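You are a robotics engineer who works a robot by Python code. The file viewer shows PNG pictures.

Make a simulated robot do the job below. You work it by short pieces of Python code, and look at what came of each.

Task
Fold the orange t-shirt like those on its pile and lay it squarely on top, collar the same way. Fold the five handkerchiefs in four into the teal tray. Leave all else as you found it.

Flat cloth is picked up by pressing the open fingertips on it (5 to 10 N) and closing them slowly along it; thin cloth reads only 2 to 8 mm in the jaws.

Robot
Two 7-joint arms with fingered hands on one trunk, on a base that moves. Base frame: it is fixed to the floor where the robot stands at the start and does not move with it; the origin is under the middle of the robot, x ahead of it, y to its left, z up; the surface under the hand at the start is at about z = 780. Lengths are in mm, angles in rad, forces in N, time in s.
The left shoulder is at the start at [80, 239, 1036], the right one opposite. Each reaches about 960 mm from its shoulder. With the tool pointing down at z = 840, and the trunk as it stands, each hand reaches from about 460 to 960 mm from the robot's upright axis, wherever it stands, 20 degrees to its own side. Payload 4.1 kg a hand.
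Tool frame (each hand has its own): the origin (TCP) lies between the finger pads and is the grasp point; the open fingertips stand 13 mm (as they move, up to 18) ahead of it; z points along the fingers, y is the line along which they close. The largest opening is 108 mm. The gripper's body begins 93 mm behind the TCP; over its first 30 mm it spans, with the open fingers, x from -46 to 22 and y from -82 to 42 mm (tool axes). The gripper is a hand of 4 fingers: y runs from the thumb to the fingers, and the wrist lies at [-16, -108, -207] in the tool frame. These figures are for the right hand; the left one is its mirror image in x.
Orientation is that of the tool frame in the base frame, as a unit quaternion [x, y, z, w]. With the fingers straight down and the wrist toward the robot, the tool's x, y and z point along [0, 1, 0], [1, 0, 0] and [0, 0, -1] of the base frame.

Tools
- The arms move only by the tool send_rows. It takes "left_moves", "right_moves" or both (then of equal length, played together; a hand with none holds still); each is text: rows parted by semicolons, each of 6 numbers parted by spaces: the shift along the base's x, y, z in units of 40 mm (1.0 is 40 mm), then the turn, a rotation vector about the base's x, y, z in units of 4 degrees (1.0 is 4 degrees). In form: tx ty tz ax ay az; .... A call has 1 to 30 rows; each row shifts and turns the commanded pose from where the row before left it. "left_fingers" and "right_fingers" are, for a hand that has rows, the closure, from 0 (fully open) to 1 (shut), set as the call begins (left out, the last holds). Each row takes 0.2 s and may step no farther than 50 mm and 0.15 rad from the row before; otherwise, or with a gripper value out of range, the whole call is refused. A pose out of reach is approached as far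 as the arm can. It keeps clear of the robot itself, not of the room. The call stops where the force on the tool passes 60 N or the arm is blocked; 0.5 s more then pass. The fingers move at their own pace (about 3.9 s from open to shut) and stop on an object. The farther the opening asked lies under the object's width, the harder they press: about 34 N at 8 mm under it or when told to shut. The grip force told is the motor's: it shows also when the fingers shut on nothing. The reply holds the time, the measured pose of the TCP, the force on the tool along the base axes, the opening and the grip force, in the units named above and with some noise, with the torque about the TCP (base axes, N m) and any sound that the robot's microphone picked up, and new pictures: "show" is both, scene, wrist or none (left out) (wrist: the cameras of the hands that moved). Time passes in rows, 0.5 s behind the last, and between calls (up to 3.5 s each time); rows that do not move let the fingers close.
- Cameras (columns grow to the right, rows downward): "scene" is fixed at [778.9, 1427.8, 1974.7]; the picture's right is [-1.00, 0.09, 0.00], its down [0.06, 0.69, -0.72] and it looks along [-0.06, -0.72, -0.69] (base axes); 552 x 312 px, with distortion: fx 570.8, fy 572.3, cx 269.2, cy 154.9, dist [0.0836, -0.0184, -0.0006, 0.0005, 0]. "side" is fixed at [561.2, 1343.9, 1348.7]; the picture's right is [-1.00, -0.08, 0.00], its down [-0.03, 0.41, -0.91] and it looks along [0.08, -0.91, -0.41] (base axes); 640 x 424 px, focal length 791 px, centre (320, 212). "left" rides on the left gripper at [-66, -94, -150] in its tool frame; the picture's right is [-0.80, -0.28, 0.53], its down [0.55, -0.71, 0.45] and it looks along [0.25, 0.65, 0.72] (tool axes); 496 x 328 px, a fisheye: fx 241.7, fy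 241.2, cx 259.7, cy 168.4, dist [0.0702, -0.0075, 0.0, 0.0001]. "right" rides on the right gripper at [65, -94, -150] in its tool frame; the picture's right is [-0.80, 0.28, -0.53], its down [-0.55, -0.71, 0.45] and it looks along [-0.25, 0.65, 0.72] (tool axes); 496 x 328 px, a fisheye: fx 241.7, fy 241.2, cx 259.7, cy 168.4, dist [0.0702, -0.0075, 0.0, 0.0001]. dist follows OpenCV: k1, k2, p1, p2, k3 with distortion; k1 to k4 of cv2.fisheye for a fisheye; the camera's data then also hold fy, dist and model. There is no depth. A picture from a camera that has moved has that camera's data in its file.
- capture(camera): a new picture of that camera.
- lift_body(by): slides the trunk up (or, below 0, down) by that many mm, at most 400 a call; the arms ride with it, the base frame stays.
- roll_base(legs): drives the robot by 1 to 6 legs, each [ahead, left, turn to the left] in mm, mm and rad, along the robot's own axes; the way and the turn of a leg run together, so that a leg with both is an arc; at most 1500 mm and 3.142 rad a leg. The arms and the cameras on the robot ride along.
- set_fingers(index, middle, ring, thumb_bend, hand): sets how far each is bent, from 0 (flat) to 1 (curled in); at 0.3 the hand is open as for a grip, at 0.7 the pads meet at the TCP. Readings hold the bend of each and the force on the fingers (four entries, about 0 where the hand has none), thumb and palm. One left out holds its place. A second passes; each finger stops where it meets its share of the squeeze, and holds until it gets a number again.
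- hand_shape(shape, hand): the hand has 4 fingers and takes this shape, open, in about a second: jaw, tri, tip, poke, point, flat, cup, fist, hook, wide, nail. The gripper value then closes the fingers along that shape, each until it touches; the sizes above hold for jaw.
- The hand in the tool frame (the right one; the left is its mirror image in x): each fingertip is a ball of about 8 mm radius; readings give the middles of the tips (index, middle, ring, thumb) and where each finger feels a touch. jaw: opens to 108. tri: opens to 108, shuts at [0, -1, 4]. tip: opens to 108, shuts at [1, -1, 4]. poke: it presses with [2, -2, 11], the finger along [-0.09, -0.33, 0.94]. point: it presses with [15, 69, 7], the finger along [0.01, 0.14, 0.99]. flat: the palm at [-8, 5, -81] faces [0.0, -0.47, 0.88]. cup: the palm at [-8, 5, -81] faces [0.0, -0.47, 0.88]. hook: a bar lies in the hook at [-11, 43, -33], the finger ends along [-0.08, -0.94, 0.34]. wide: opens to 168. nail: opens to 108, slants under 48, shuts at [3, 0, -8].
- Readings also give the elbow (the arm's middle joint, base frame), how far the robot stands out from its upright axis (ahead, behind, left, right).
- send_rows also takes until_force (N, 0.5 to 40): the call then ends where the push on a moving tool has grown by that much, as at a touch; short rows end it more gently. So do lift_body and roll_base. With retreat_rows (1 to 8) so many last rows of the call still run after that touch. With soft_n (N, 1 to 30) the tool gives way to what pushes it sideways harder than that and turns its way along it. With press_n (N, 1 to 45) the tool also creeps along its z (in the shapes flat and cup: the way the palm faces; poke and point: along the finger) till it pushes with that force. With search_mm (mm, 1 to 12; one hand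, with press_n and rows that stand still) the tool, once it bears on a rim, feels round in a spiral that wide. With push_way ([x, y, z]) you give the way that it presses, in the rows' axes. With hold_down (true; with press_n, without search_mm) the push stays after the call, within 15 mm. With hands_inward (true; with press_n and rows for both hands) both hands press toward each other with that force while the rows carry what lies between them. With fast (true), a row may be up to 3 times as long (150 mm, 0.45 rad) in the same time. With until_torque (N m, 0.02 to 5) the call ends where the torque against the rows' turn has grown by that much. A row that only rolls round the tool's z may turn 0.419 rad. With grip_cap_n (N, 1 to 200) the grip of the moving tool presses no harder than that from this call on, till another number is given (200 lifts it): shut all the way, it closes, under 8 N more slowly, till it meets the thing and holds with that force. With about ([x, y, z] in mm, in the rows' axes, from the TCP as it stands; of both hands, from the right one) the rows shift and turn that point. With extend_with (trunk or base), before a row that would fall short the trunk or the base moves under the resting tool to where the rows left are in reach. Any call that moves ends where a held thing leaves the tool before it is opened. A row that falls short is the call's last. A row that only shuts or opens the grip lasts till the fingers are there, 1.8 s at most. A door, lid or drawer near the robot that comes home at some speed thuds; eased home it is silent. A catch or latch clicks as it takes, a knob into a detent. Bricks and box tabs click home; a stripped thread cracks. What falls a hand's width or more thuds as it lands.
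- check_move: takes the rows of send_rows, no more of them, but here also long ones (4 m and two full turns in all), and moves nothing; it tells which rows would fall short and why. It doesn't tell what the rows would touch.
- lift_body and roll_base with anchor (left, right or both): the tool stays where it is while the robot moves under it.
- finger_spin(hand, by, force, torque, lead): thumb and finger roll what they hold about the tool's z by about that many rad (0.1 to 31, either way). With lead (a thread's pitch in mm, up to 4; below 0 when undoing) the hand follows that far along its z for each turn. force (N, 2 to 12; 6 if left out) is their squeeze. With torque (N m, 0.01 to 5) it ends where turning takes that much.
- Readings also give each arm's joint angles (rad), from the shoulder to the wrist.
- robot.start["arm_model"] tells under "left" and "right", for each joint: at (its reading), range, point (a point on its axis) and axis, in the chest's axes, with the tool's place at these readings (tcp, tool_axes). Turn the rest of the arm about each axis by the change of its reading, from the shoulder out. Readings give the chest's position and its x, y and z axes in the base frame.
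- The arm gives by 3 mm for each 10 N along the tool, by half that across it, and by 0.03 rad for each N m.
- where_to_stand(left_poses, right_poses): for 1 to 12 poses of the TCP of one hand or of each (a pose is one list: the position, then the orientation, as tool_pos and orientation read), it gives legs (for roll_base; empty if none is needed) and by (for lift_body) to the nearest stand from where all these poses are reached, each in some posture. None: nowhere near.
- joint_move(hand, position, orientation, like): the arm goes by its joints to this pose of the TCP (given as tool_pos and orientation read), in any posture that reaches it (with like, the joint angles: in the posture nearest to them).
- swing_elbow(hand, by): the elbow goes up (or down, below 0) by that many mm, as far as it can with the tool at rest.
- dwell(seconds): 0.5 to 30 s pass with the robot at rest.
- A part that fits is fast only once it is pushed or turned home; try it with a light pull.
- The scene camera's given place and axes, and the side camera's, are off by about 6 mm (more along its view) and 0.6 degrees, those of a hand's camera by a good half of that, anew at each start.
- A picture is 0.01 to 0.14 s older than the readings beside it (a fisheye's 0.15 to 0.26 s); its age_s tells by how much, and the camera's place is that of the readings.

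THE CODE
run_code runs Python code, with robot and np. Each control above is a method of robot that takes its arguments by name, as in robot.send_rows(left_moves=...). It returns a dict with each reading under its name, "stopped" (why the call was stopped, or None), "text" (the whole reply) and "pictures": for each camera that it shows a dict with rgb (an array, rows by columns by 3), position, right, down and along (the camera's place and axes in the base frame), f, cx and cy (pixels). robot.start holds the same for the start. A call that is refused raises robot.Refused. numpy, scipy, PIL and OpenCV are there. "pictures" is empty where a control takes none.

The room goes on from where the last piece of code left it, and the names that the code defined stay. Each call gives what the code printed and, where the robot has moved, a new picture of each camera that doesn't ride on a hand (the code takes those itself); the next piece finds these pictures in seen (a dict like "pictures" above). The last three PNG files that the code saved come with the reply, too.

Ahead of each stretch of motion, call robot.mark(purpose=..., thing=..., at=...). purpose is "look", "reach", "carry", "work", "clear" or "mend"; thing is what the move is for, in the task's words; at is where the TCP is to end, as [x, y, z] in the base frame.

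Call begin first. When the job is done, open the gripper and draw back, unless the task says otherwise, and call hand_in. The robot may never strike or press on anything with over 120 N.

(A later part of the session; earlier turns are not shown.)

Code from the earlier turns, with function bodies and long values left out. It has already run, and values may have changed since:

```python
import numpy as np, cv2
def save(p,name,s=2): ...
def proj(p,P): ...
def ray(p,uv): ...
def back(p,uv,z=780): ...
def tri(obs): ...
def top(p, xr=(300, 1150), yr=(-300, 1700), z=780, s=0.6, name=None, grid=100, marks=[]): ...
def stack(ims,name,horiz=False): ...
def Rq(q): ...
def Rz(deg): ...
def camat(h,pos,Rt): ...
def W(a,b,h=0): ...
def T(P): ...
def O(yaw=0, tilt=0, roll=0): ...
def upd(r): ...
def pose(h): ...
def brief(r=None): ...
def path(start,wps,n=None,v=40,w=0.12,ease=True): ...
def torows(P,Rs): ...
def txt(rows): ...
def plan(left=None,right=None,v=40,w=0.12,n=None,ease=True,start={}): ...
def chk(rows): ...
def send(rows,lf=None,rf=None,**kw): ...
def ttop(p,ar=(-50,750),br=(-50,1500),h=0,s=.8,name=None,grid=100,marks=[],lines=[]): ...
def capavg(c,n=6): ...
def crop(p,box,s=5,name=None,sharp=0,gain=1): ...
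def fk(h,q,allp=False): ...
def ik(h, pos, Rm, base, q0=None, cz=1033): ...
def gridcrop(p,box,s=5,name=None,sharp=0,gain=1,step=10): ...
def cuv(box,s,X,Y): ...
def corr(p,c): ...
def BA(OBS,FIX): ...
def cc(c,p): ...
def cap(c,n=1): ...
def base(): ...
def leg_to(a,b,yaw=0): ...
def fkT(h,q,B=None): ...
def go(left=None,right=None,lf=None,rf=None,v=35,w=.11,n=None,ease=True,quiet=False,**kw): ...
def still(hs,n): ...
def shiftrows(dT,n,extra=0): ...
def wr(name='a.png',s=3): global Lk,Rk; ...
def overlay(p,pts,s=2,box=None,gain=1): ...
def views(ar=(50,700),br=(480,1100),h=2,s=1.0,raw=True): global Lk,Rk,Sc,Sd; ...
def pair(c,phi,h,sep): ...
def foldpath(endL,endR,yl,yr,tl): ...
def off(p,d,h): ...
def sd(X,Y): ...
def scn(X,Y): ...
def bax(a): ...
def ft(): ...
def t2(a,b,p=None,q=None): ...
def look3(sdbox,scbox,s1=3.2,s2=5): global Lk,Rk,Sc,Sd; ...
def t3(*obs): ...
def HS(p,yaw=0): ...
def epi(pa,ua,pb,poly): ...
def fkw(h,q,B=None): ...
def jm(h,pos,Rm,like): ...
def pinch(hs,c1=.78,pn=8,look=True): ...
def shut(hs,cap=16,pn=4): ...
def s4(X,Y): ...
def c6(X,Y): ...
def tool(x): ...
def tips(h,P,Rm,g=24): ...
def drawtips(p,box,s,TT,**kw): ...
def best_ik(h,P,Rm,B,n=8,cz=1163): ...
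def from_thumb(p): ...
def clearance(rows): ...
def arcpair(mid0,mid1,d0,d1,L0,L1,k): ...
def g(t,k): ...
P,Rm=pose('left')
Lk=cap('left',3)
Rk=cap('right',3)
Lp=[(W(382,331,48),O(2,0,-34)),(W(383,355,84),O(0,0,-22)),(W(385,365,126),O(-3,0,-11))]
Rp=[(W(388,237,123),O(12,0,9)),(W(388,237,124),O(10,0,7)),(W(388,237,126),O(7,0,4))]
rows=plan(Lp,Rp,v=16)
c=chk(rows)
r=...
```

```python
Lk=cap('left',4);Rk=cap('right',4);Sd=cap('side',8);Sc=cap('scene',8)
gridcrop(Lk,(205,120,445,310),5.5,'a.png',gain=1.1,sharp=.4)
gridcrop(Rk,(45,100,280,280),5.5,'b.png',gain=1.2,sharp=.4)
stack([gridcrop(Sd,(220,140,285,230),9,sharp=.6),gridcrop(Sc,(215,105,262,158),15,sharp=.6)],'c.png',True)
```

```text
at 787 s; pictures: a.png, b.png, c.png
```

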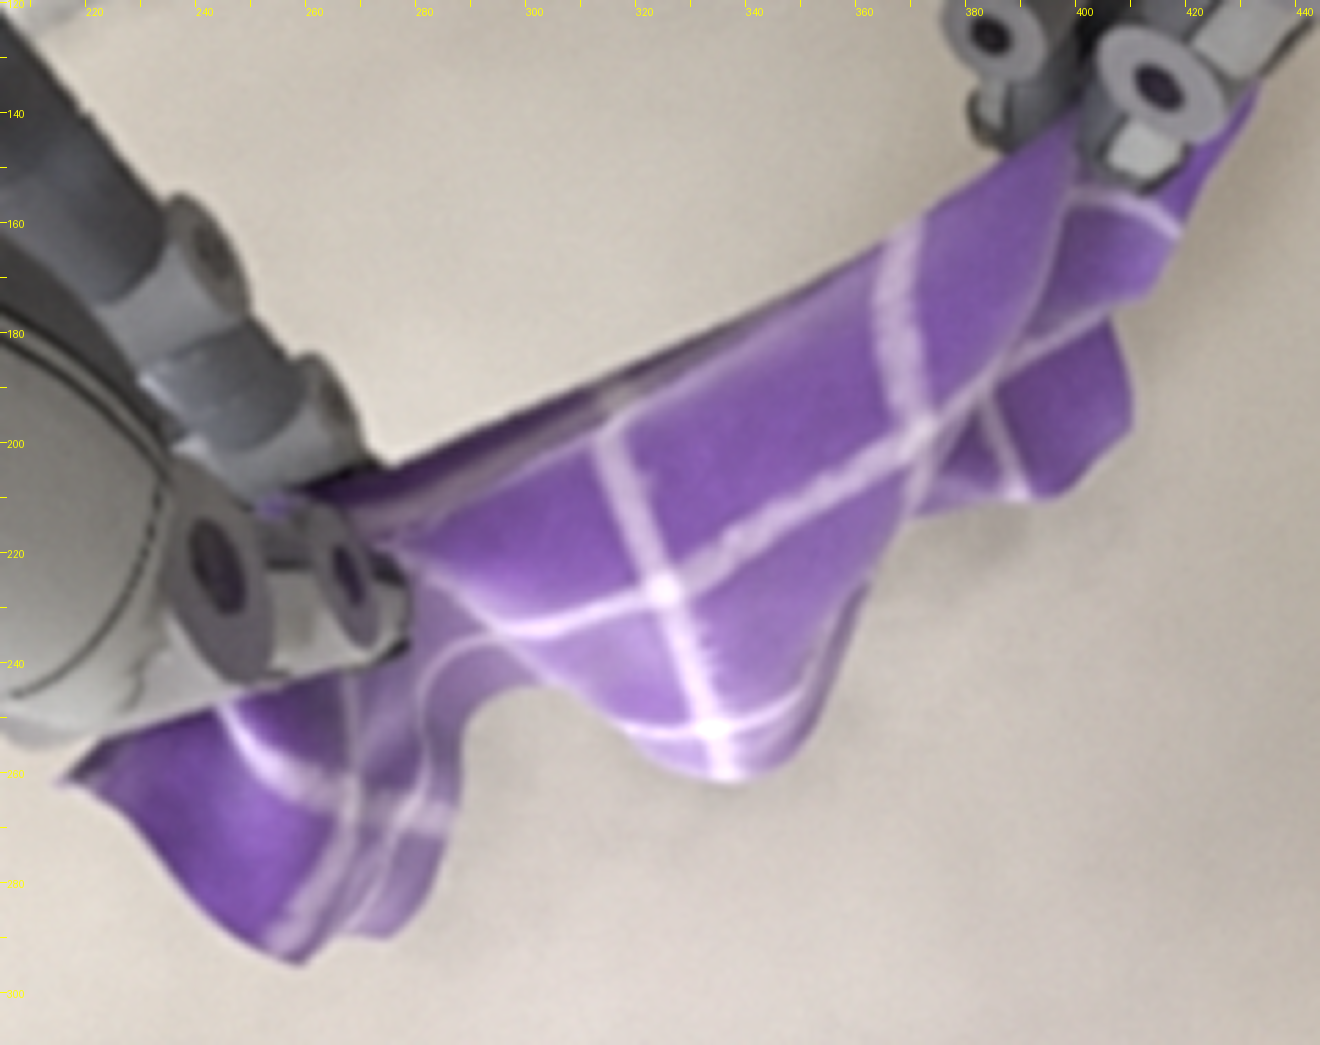

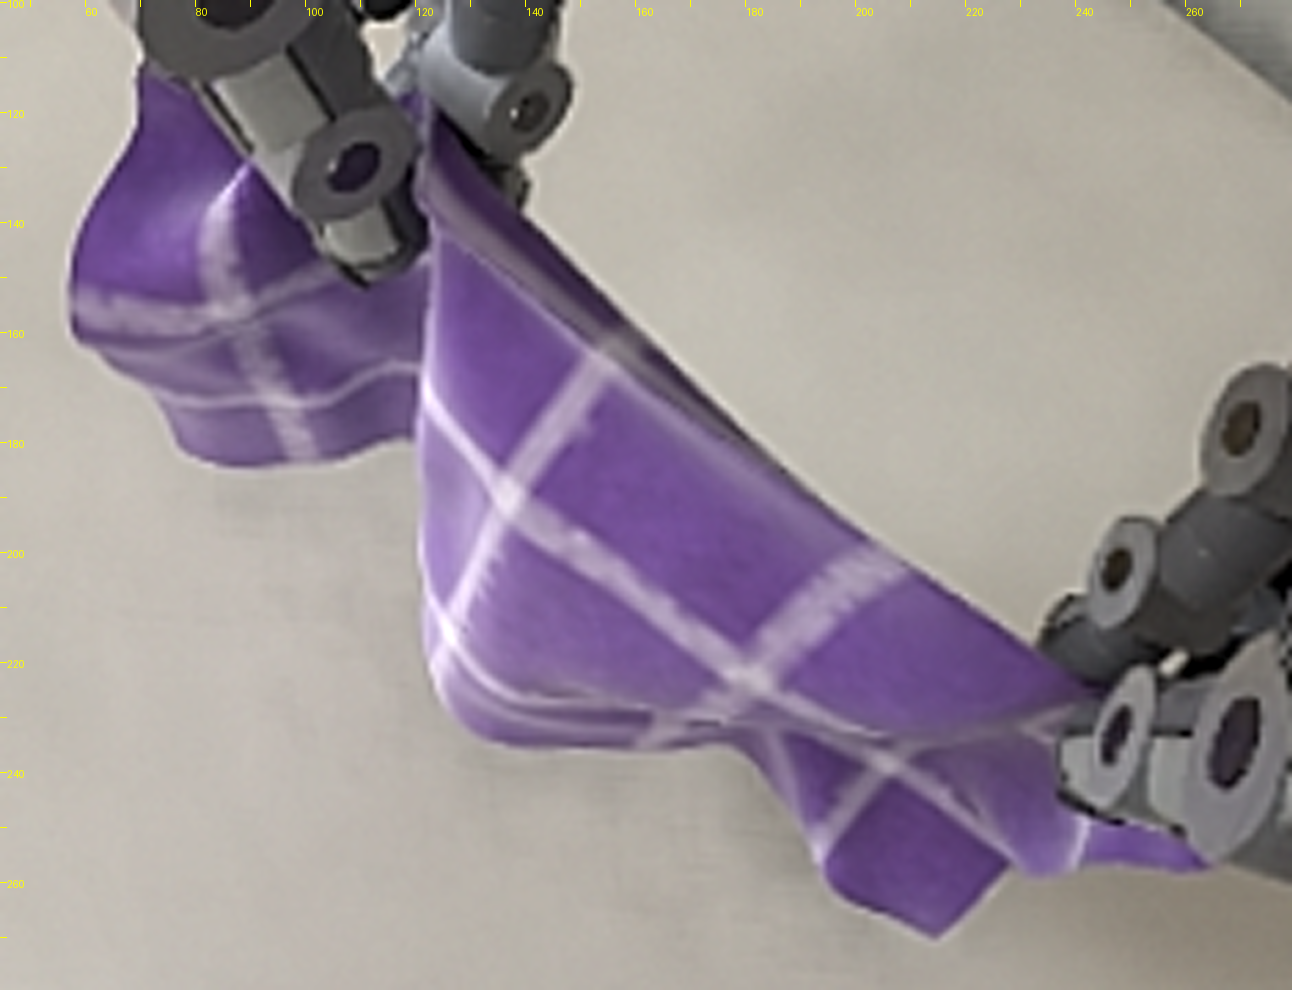

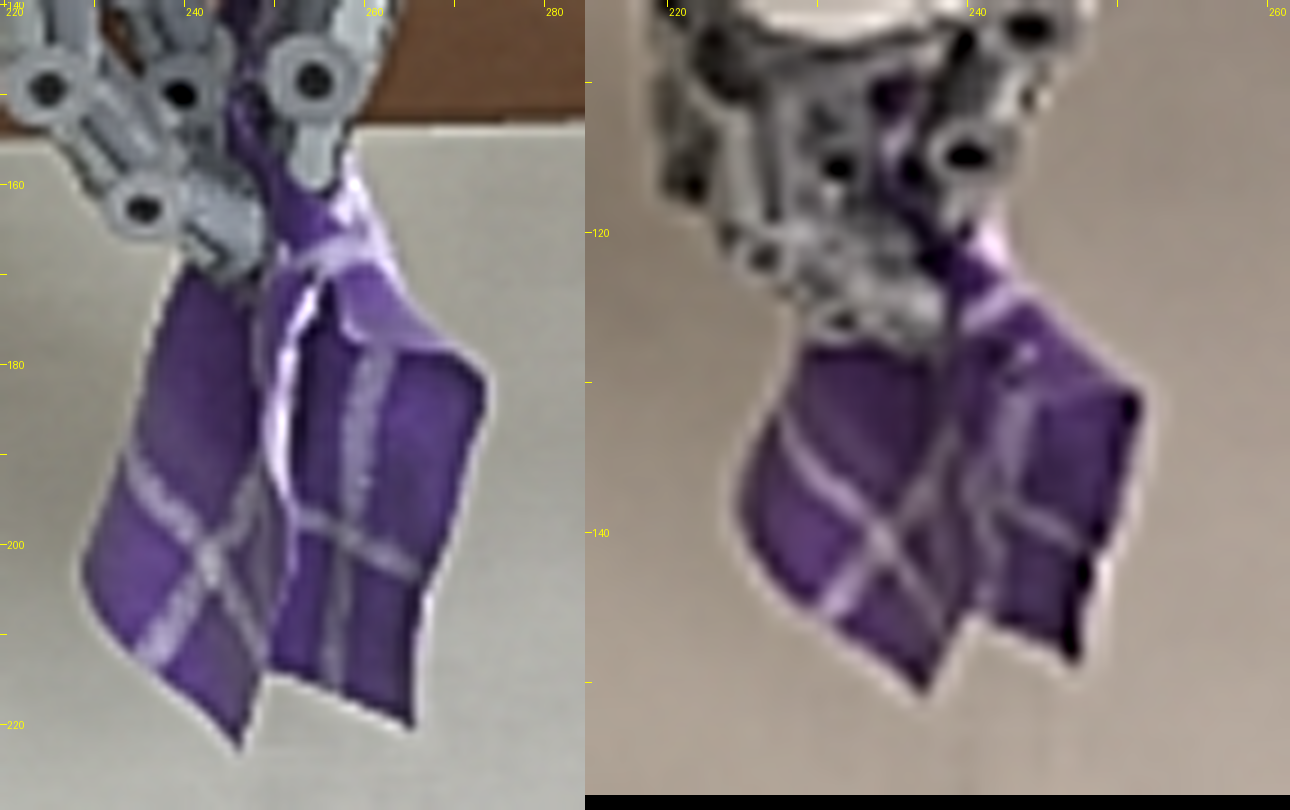

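```python
print('FL',t3((Sd,(246,222.5)),(Sc,(237.3,150.5))))
print('NL',t3((Sd,(265.3,220)),(Sc,(247.3,148.5)),(Lk,(275,290))))
print('left flute',t3((Sd,(273.5,182)),(Sc,(251.3,131.5)),(Lk,(258,294))))
print('fold left end',t3((Sd,(255,171)),(Lk,(215,261))))
print('NR',t2((398,209),(214,270)))
print('mid bulge',t2((336,261),(124,222)), 'near2 x3',t2((334,252),(126,215)),'near1 x3',t2((325,227),(137,189.5)),'near1 x4',t2((371,198),(181,223)))
print('crest x3',t2((316,194),(156,161)),'crest x4',t2((369,162),(208,202)))
B=base()
for p in [(270,275),(270,300),(260,330)]:
    b=best_ik('left',W(p[0],p[1],12),O(-90,0,0),B,n=3); print(p,None if b is None else (round(float(b[0]),2),b[1].round(2)))
```

```text
FL ([386.0, 393.1, 24.1], [0.7, 0.7])
NL ([355.3, 398.0, 29.4], [0.3, 0.9, 1.1])
left flute ([341.4, 396.2, 93.2], [1.1, 1.0, 0.2])
fold left end ([370.1, 411.3, 120.0], [1.3, 1.3])
NR ([402.8, 201.0, -91.8], 1.2)
mid bulge ([350.1, 329.2, 41.4], 0.4) near2 x3 ([351.7, 327.4, 64.3], 0.6) near1 x3 ([361.1, 325.4, 105.6], 0.3) near1 x4 ([362.5, 283.2, 104.0], 1.0)
crest x3 ([371.9, 321.2, 138.9], 0.2) crest x4 ([375.4, 276.4, 132.3], 0.6)
(270, 275) (0.8, array([ 0.94,  0.61, -1.01,  1.71,  1.41, -1.08, -0.5 ]))
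(270, 300) (0.78, array([ 0.91,  0.66, -0.98,  1.73,  1.44, -1.09, -0.54]))
(260, 330) (0.73, array([ 0.91,  0.75, -1.01,  1.79,  1.48, -1.05, -0.55]))
at 787 s; pictures: none, as the robot has not moved
```

```python
Lp=[(W(345,372,126),O(-13,0,-2)),(W(300,380,124),O(-18,0,8))]
Rp=[(W(347,244,126),O(18,0,2)),(W(301,251,124),O(24,0,0))]
rows=plan(Lp,Rp,v=16); c=chk(rows); print(len(rows['left']),c.split('\n')[0]); clearance(rows)
B=base()
for (a,h) in [(300,124),(340,86),(445,22),(500,30)]:
    out=[]
    for hh,b_,o in (('left',380,O(-18,-6,8)),('right',251,O(24,-6,0))):
        b=best_ik(hh,W(a,b_,h),o,B,n=3); out.append(None if b is None else round(float(b[0]),2))
    print(a,h,out)
for p in [(425,333),(400,333)]:
    b=best_ik('left',W(p[0],p[1],12),O(-90,0,0),B,n=3); print(p,None if b is None else (round(float(b[0]),2),b[1].round(2)))
```

```text
7 every row is in reach
tcp max 129.0 cam-cam 57.0 cam-body 141.0 body-body 151.0
300 124 [0.46, 0.56]
340 86 [0.64, 0.72]
445 22 [1.03, 0.77]
500 30 [0.9, 0.71]
(425, 333) (0.75, array([ 1.16,  0.38, -0.85,  0.83,  1.63, -1.26, -1.12]))
(400, 333) (0.79, array([ 1.1 ,  0.47, -0.9 ,  1.06,  1.64, -1.21, -0.99]))
at 791 s; pictures: scene, side
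```

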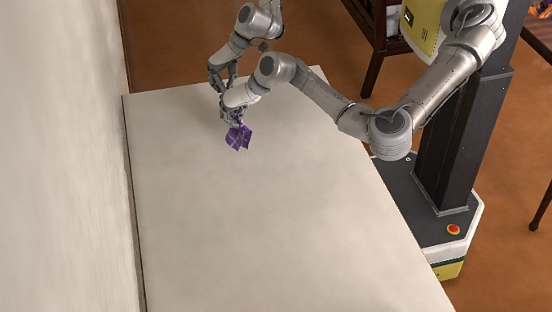

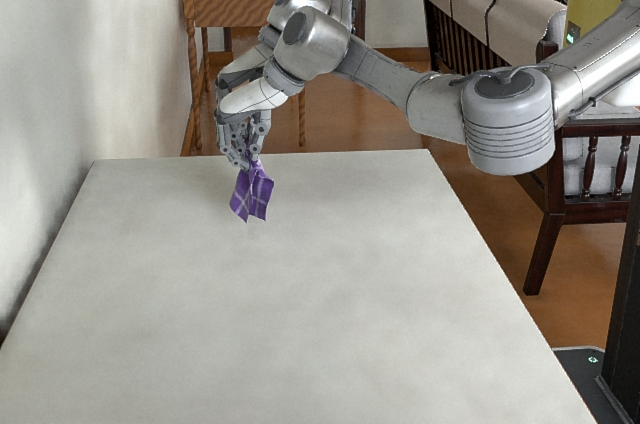

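```python
robot.mark(purpose='work',thing='purple handkerchief: first fold',at=W(301,251,124).round().tolist())
r=send(rows); brief(r)
look3((250,110,390,270),(225,75,325,175),4.5,7)
```

```text
t 792.9 stopped None
  left T [300.  379.6 124.1] yaw -18.0 z [ 0.05  0.13 -0.99] F [1.6, -3.2, -0.5] open 0.0 grip 15.8 ff [0.0, 0.1, 0.0, 0.0, 0.0, 0.1] elbow [ 61. 718. 308.]
  right T [300.4 251.  123.9] yaw 23.8 z [ 0. -0. -1.] F [0.9, 4.0, -0.2] open 0.0 grip 15.8 ff [0.0, 0.1, 0.0, 0.1, 0.0, 0.1] elbow [ 119. -116.  458.]
at 793 s; pictures: scene, side, a.png, c.png
```

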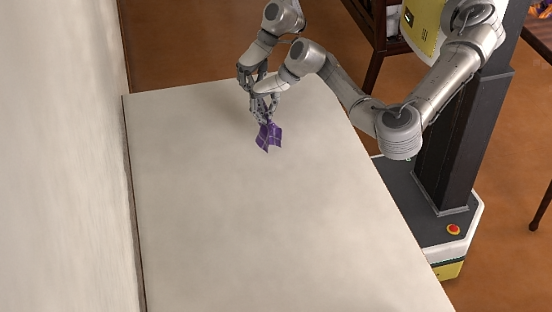

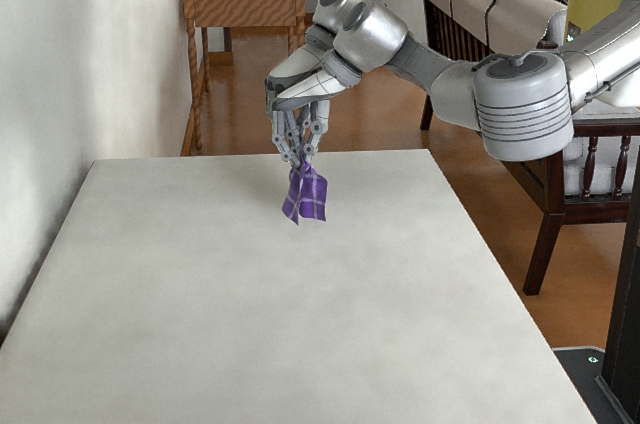

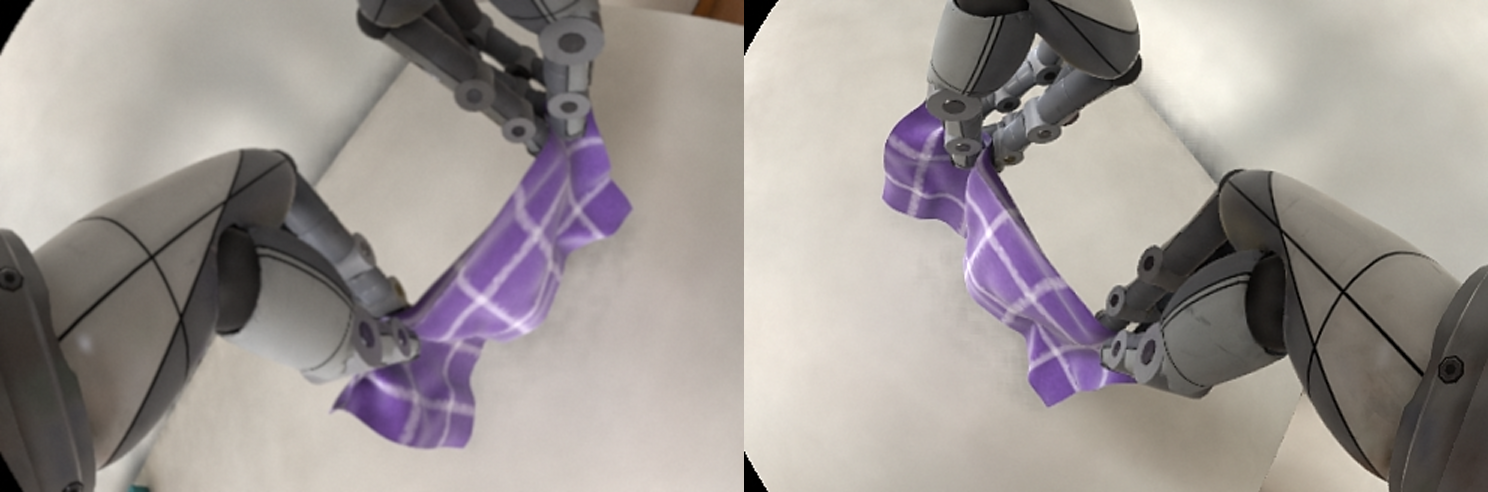

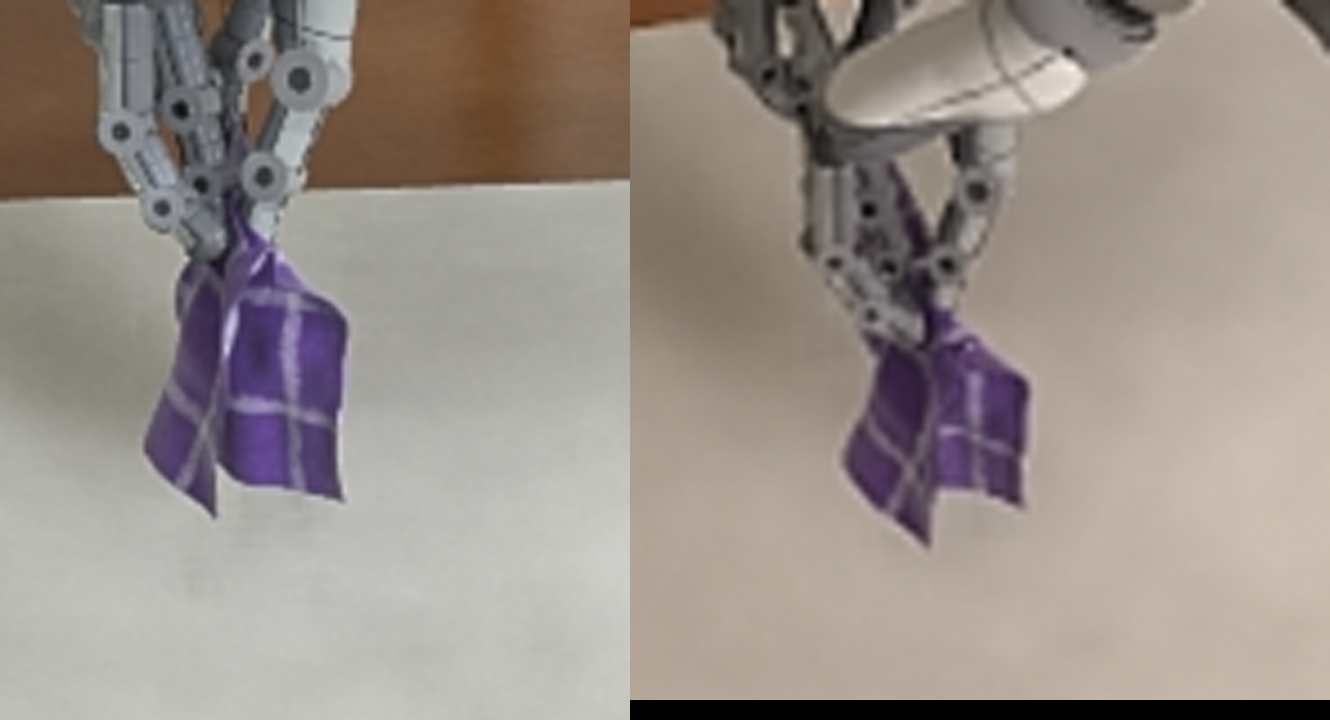

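```python
pth=[(311,-4,105,0),(334,-17,86,-1),(364,-32,66,-3),(400,-44,44,-5),(443,-52,22,-7)]
Lp=[(W(a,380+db,h),O(-18,t,8)) for a,db,h,t in pth]
Rp=[(W(a+1,251+db,h),O(23,t,0)) for a,db,h,t in pth]
rows=plan(Lp,Rp,v=15); c=chk(rows); print(len(rows['left']),c.split('\n')[0]); clearance(rows)
robot.mark(purpose='work',thing='purple handkerchief: first fold',at=W(444,199,22).round().tolist())
if c.startswith('every'):
    r=send(rows); brief(r)
    views(ar=(280,520),br=(130,450),h=3,s=1.8)
```

```text
15 every row is in reach
tcp max 129.0 cam-cam 43.0 cam-body 126.0 body-body 141.0
t 800.2 stopped None
  left T [443.  327.6  21.9] yaw -18.1 z [-0.08  0.17 -0.98] F [0.6, 0.0, 0.7] open 0.0 grip 15.4 ff [0.0, 0.0, 0.0, 0.0, 0.0, 0.0] elbow [116. 582. 279.]
  right T [444.7 198.8  21.8] yaw 23.5 z [-0.11 -0.05 -0.99] F [0.2, 3.1, -1.3] open 0.0 grip 15.4 ff [0.0, 0.0, 0.0, 0.0, 0.0, 0.0] elbow [143. -53. 403.]
at 800 s; pictures: scene, side, a.png, b.png
```

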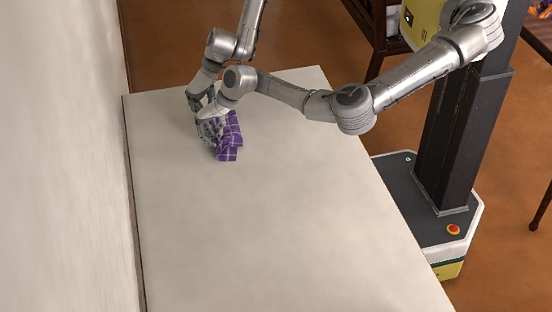

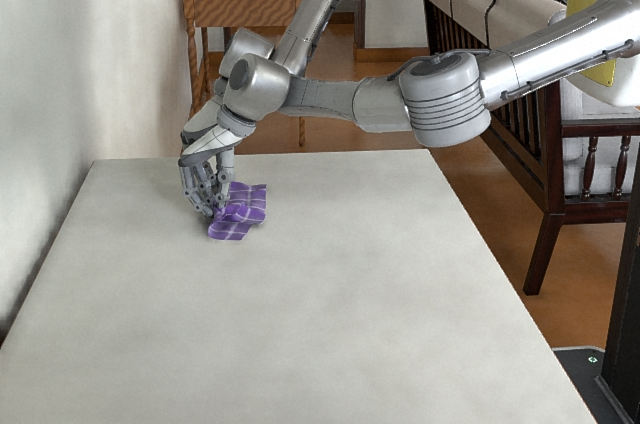

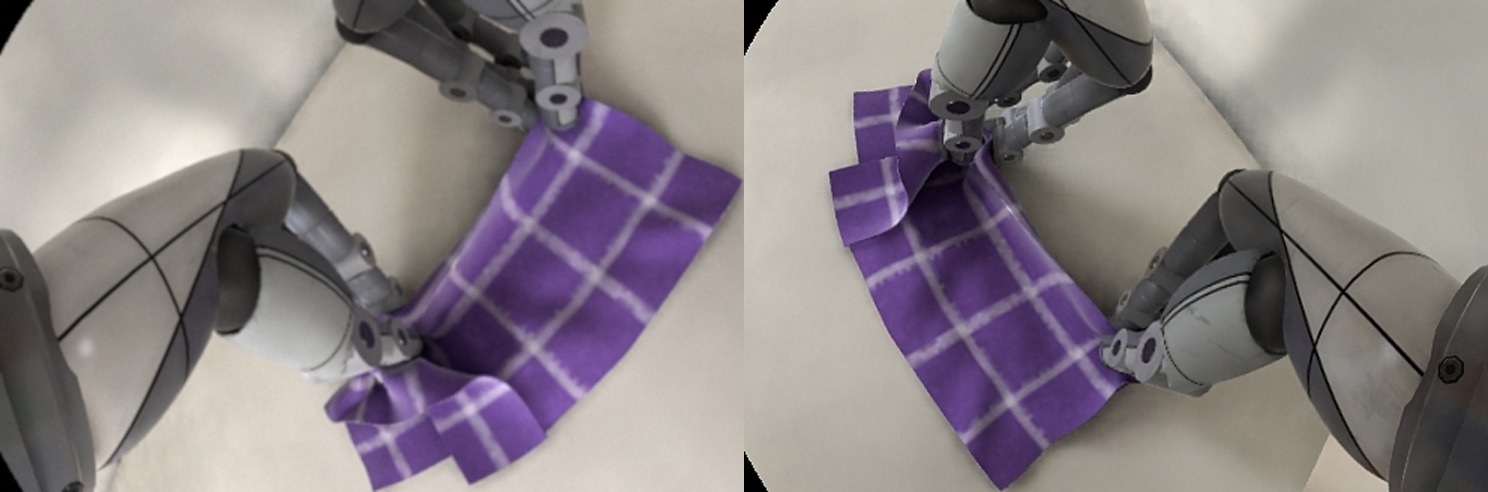

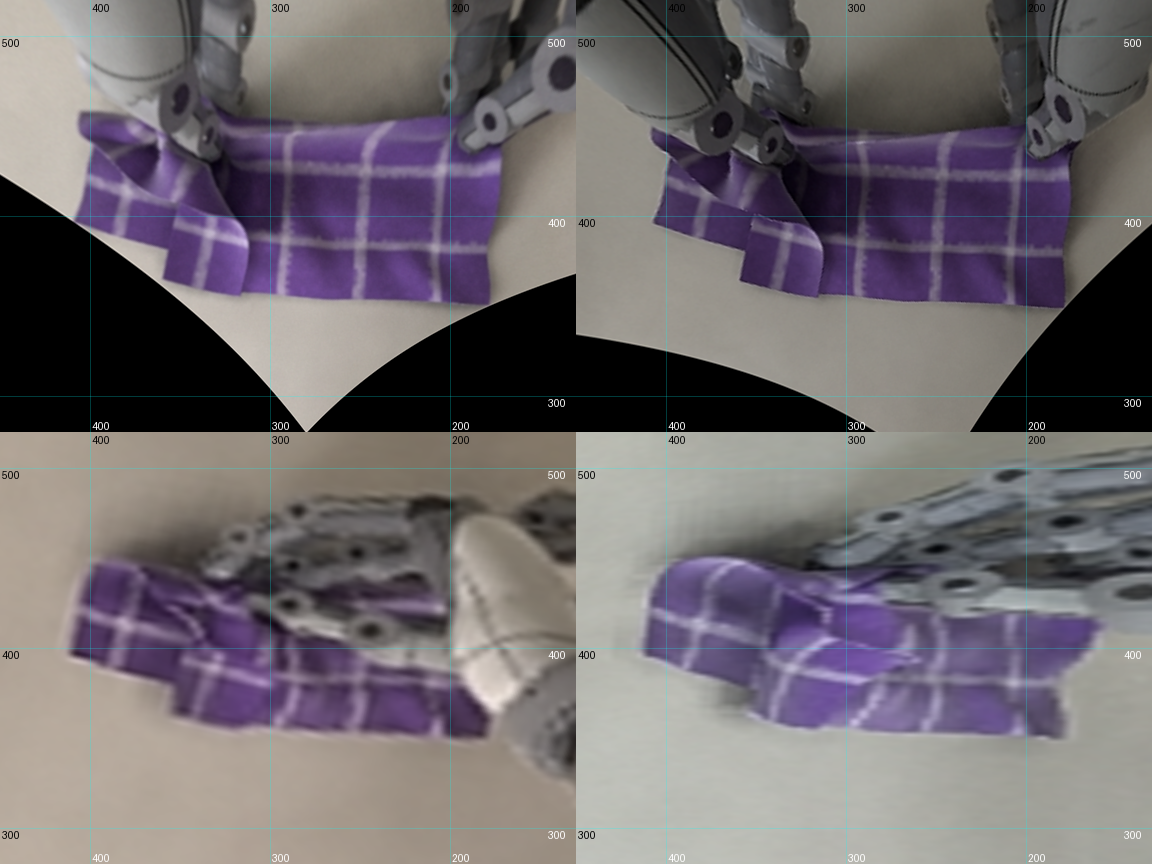

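```python
Lp=[(W(460,332,22),O(-18,-6,7)),(W(488,341,24),O(-18,-4,4)),(W(496,346,50),O(-20,-2,0))]
Rp=[(W(461,199,22),O(22,-6,0)),(W(489,198,24),O(20,-4,0)),(W(497,195,50),O(18,-2,0))]
rows=plan(Lp,Rp,n=10); c=chk(rows); print(c.split('\n')[0]); clearance(rows)
robot.mark(purpose='clear',thing='purple handkerchief',at=W(497,195,50).round().tolist())
if c.startswith('every'):
    r=send(rows,lf=.58,rf=.6); brief(r)
    views(ar=(300,540),br=(130,450),h=3,s=1.8)
```

```text
every row is in reach
tcp max 151.0 cam-cam 45.0 cam-body 129.0 body-body 143.0
t 802.6 stopped None
  left T [496.3 346.4  50. ] yaw -20.1 z [-0.03  0.02 -1.  ] F [0.1, -0.8, -1.8] open 46.2 grip 0.1 ff [0.0, 0.1, 0.1, 0.0, 0.0, 0.1] elbow [117. 587. 289.]
  right T [497.3 194.4  50.2] yaw 17.9 z [-0.03 -0.01 -1.  ] F [1.4, -0.5, -2.7] open 42.5 grip 0.0 ff [0.1, 0.0, 0.0, 0.0, 0.0, 0.0] elbow [146. -38. 403.]
at 803 s; pictures: scene, side, a.png, b.png
```

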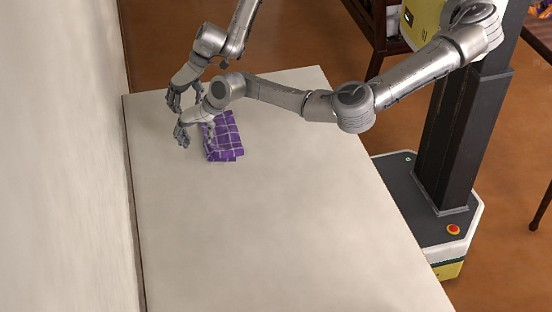

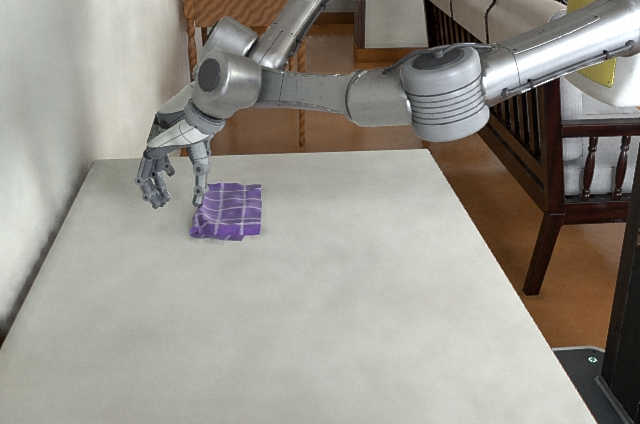

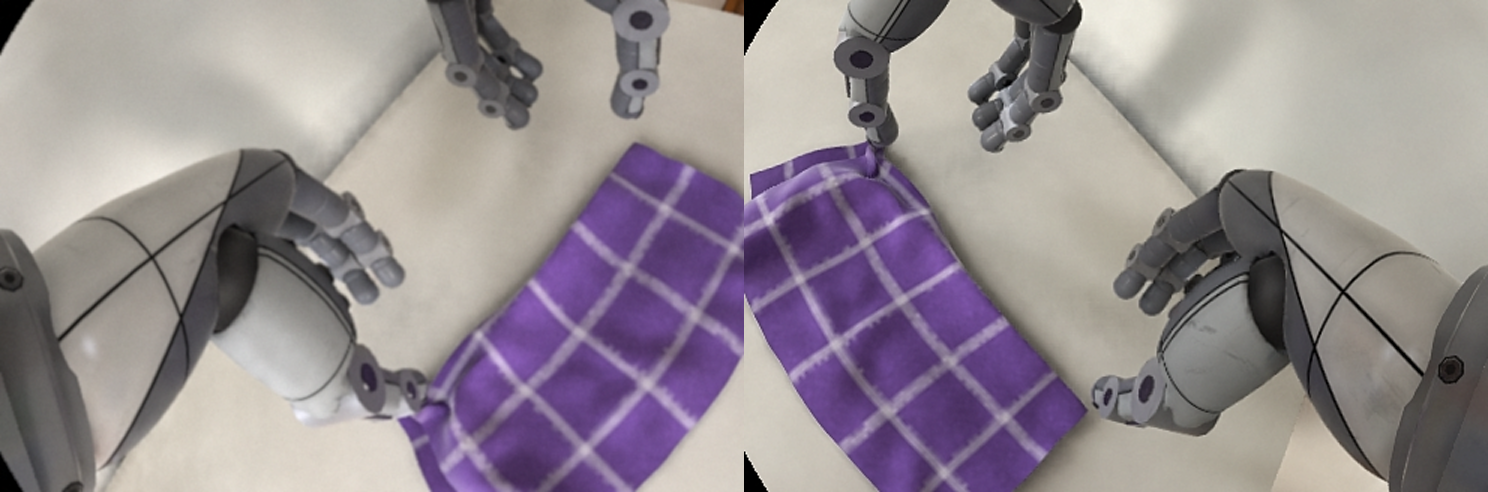

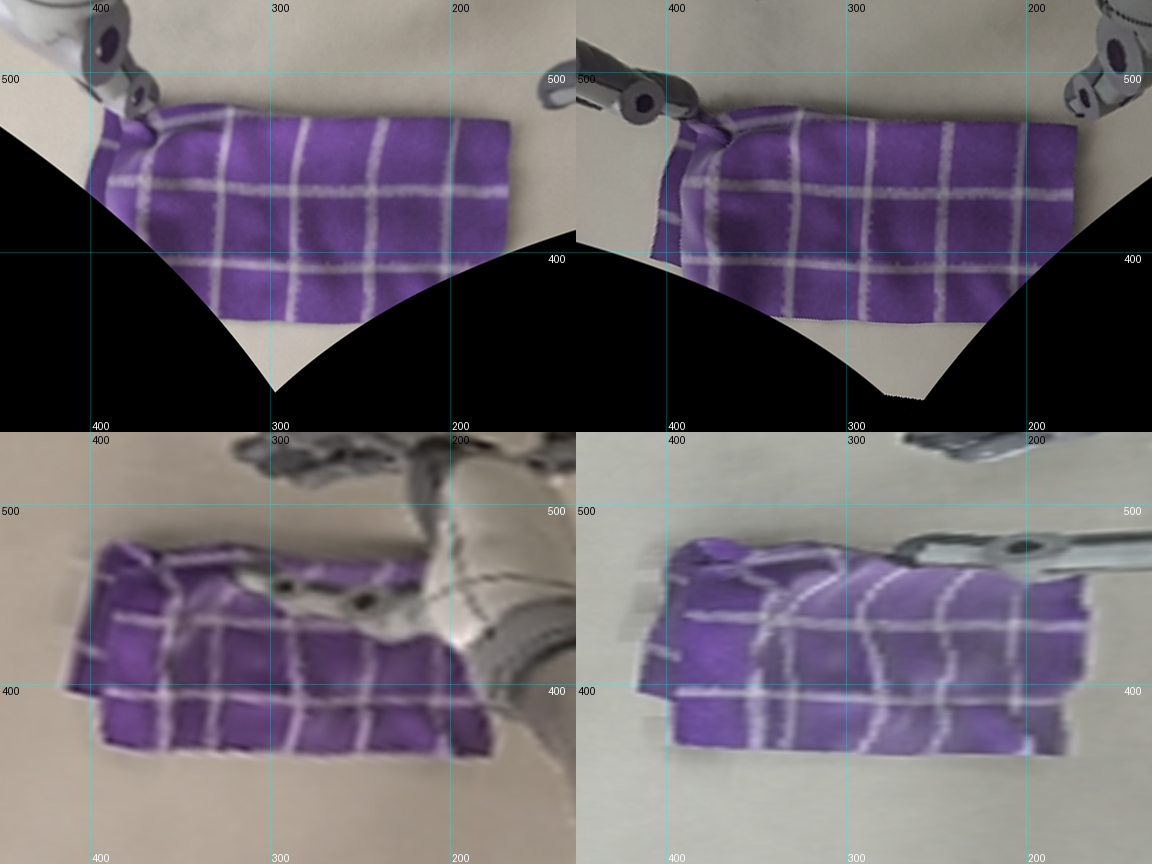

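```python
Sd=cap('side',8);Sc=cap('scene',8)
stack([gridcrop(Sd,(180,175,275,250),9,sharp=.6),gridcrop(Sc,(192,105,252,170),11,sharp=.6)],'c.png',True)
pc=(439,283.5)
Lp=[(W(468,318,66),O(-50,0,0)),(W(445,290,56),O(-82,-.3,0)),(W(pc[0],pc[1],36),O(-91,-.3,0)),(W(pc[0],pc[1],15),O(-91,-.3,0))]
Rp=[(W(470,150,100),O(19,0,0)),(W(405,115,160),O(22,0,0))]
rows=plan(Lp,Rp,v=20); c=chk(rows); print(len(rows['left']),c.split('\n')[0]); clearance(rows)
```

```text
14 every row is in reach
tcp max 225.0 cam-cam 95.0 cam-body 171.0 body-body 188.0
at 803 s; pictures: scene, side, c.png
```

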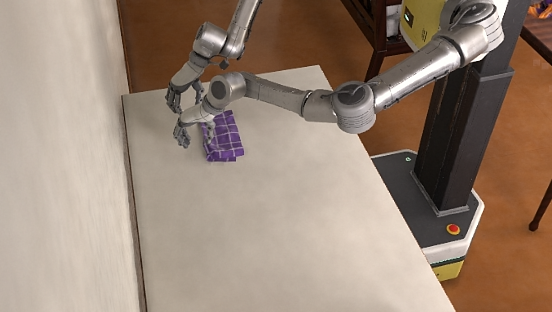

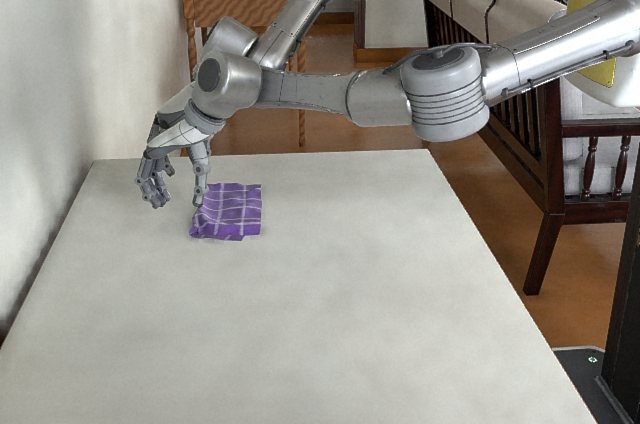

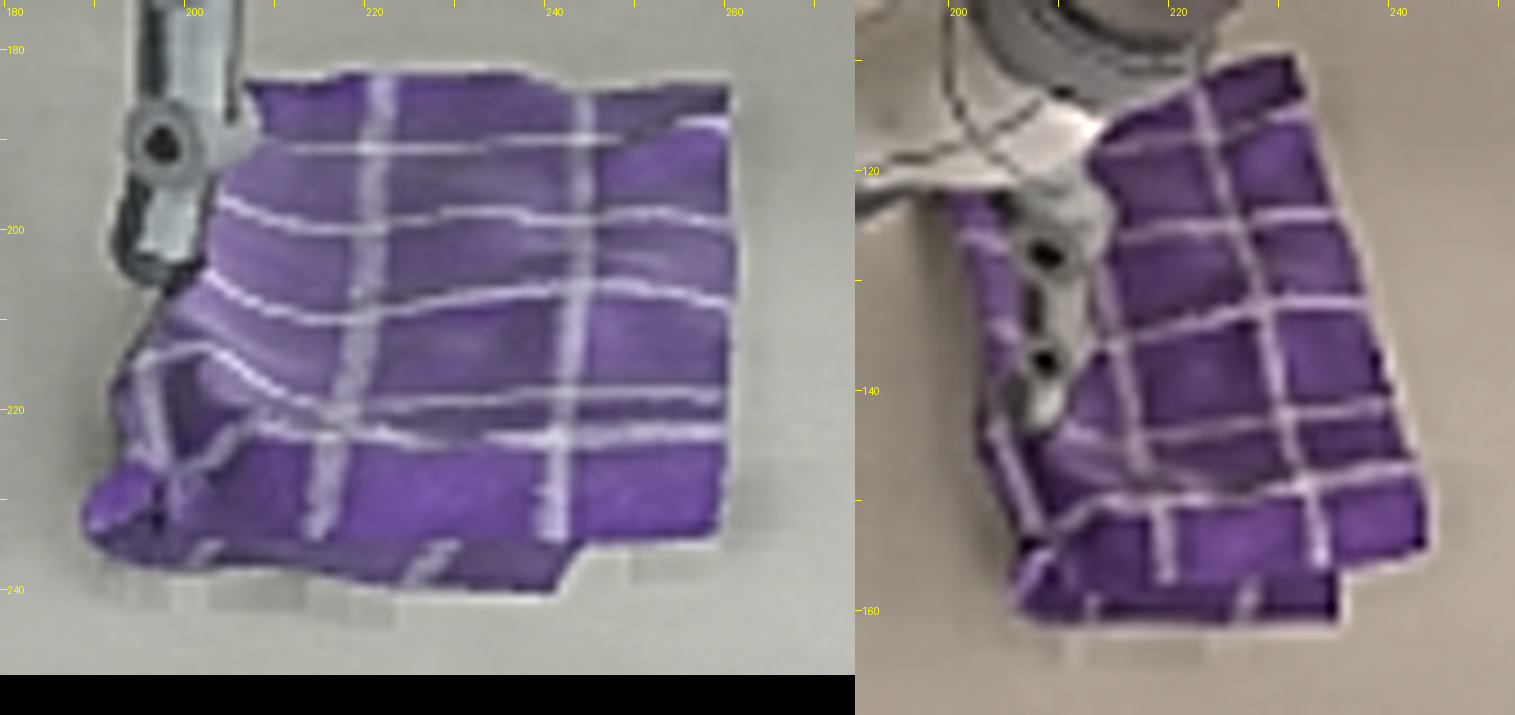

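```python
robot.mark(purpose='reach',thing='purple handkerchief, middle of the strip',at=W(pc[0],pc[1],12).round().tolist())
r=send(rows); brief(r)
hs=('left',)
r=send(still(hs,3),press_n=8); brief(r); ft()
Lk0=cap('left',2)
r=send(still(hs,8),lf=1,press_n=7,grip_cap_n=6); brief(r); ft()
Lk=cap('left',3);Rk=cap('right',3);Sd=cap('side',4);Sc=cap('scene',4)
stack([crop(Lk0,(150,60,450,328),2.4),crop(Lk,(150,60,450,328),2.4)],'a.png',True)
stack([gridcrop(Sd,(180,165,285,250),7),crop(Rk,(0,60,280,328),2.4,gain=1.2)],'c.png',True)
```

```text
t 806.7 stopped None
  left T [438.  283.1  15. ] yaw -90.7 z [ 0.  0. -1.] F [0.2, 0.8, -0.8] open 46.0 grip 0.0 ff [0.0, 0.0, 0.1, 0.0, 0.1, 0.0] elbow [130. 500. 293.]
  right T [404.4 114.3 160.2] yaw 22.0 z [ 0. -0. -1.] F [0.6, 0.1, -1.2] open 42.5 grip 0.0 ff [0.1, 0.0, 0.0, 0.0, 0.1, 0.1] elbow [  83. -169.  500.]
t 807.8 stopped None
  left T [438.2 283.   11.7] yaw -90.7 z [-0. -0. -1.] F [-0.9, 1.3, 9.3] open 44.5 grip 0.1 ff [0.1, 0.0, 0.0, 0.1, 0.0, 0.0] elbow [131. 493. 292.]
  right T [403.7 114.2 160.5] yaw 21.9 z [ 0. -0. -1.] F [0.3, 0.2, -1.6] open 42.5 grip 0.0 ff [0.0, 0.0, 0.0, 0.1, 0.0, 0.0] elbow [  83. -168.  500.]
['left_fingertips: [[-7.8, 29.9, 3.8], [9.5, 29.6, 4.2], [28.2, 30.4, 0.4], [2.6, -30.7, 3.1]]', 'right_fingertips: [[8.7, 30.3, 5.5], [-9.8, 30.9, 4.3], [-28.7, 30.0, 0.1], [-3.2, -29.7, 3.8]]']
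t 811.9 stopped None
  left T [438.1 282.7  12.8] yaw -90.7 z [ 0.  0. -1.] F [1.2, 0.2, 5.2] open 0.0 grip 5.9 ff [0.1, 0.0, 0.1, 0.0, 0.0, 0.1] elbow [131. 496. 292.]
  right T [404.1 114.  160.2] yaw 22.0 z [ 0. -0. -1.] F [1.3, 1.1, -0.3] open 42.5 grip 0.0 ff [0.1, 0.0, 0.0, 0.0, 0.0, 0.0] elbow [  83. -169.  500.]
['left_fingertips: [[-9.7, 3.1, 3.9], [10.2, 2.8, 5.7], [27.2, 0.8, 0.8], [-0.5, -12.0, 4.5]]', 'right_fingertips: [[8.7, 30.3, 5.5], [-9.8, 30.9, 4.3], [-28.7, 30.0, 0.1], [-3.2, -29.7, 3.8]]']
at 812 s; pictures: scene, side, a.png, c.png
```

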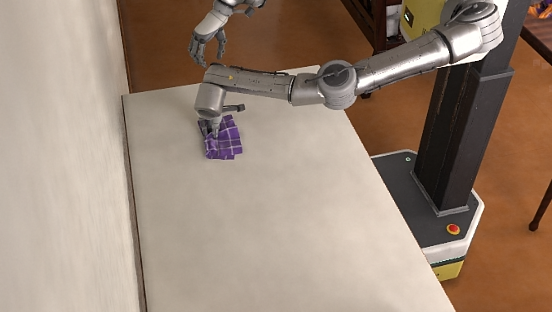

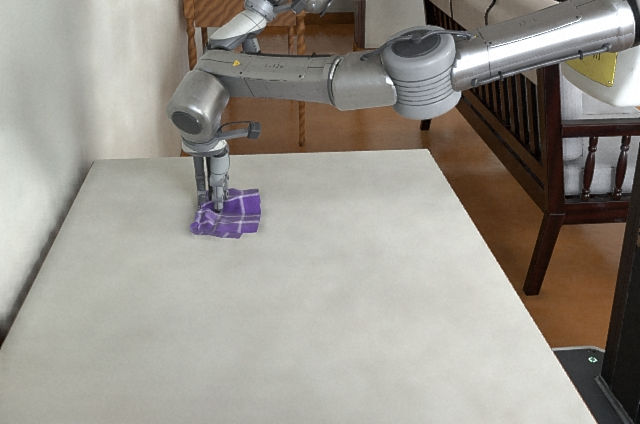

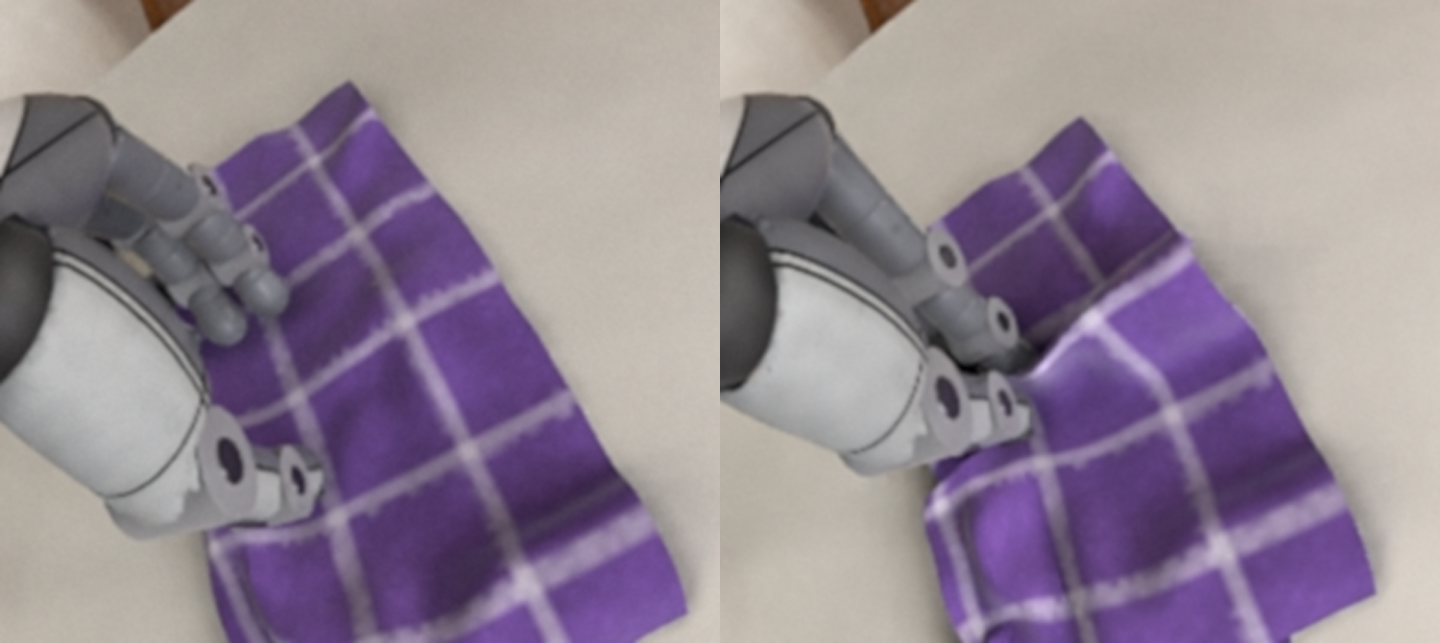

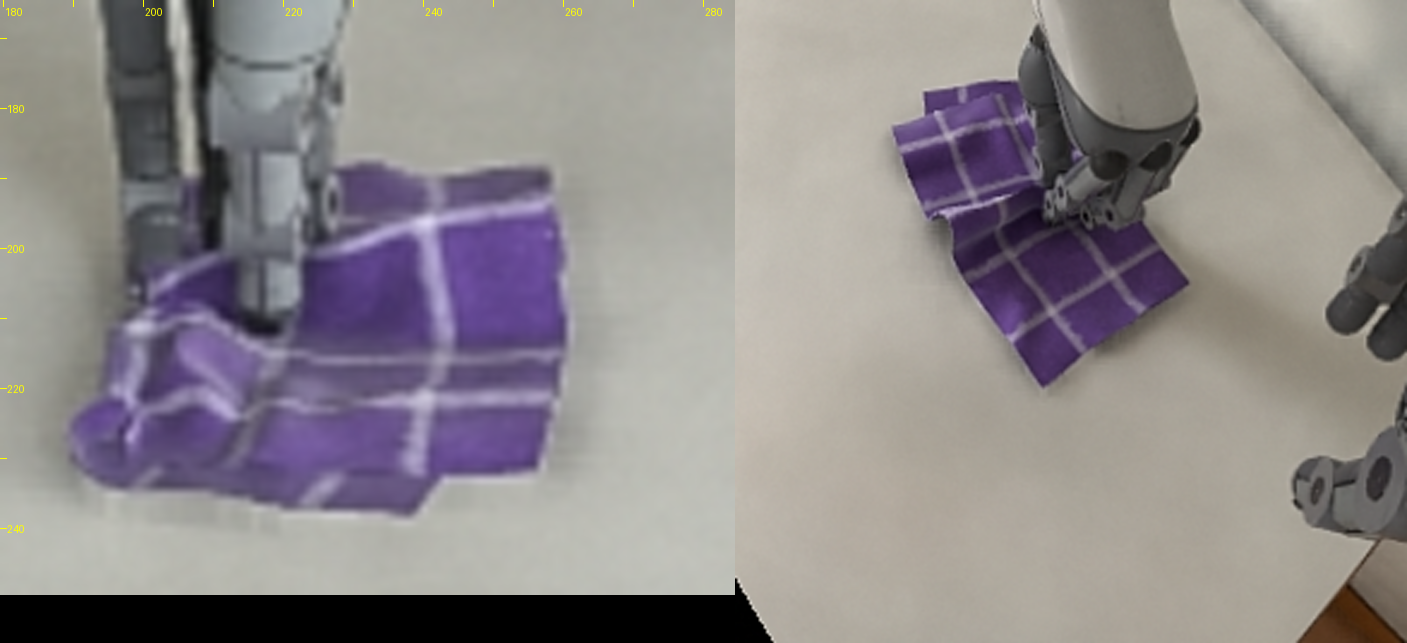

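```python
robot.mark(purpose='work',thing='purple handkerchief: second fold',at=W(420,290,153).round().tolist())
rows=plan([(W(438,283,45),O(-91,0,0)),(W(432,286,100),O(-91,0,0)),(W(420,290,153),O(-90,0,0))],None,v=18)
rows={h:np.r_[np.zeros((2,6)),x] for h,x in rows.items()}
c=chk(rows); print(c.split('\n')[0]); n=len(rows['left']); clearance({'left':rows['left'],'right':np.zeros((n,6))})
r=send(rows,grip_cap_n=16); brief(r); ft()
look3((180,110,300,240),(185,75,275,165),5.5,8)
```

```text
every row is in reach
tcp max 227.0 cam-cam 253.0 cam-body 226.0 body-body 219.0
t 814.9 stopped None
  left T [418.3 291.6 149.1] yaw -90.1 z [ 0.  0. -1.] F [1.0, 1.3, -1.3] open 0.0 grip 15.2 ff [0.0, 0.1, 0.1, 0.0, 0.0, 0.0] elbow [133. 575. 345.]
  right T [404.6 114.3 160.1] yaw 21.8 z [ 0. -0. -1.] F [2.7, 0.6, 0.0] open 42.5 grip 0.0 ff [0.0, 0.0, 0.1, 0.0, 0.1, 0.1] elbow [  83. -169.  500.]
['left_fingertips: [[-9.7, 1.5, 4.1], [11.7, 3.2, 4.5], [27.2, 0.8, 0.8], [-0.7, -9.6, 3.8]]', 'right_fingertips: [[8.7, 30.3, 5.5], [-9.8, 30.9, 4.3], [-28.7, 30.0, 0.1], [-3.2, -29.7, 3.8]]']
at 815 s; pictures: scene, side, a.png, c.png
```

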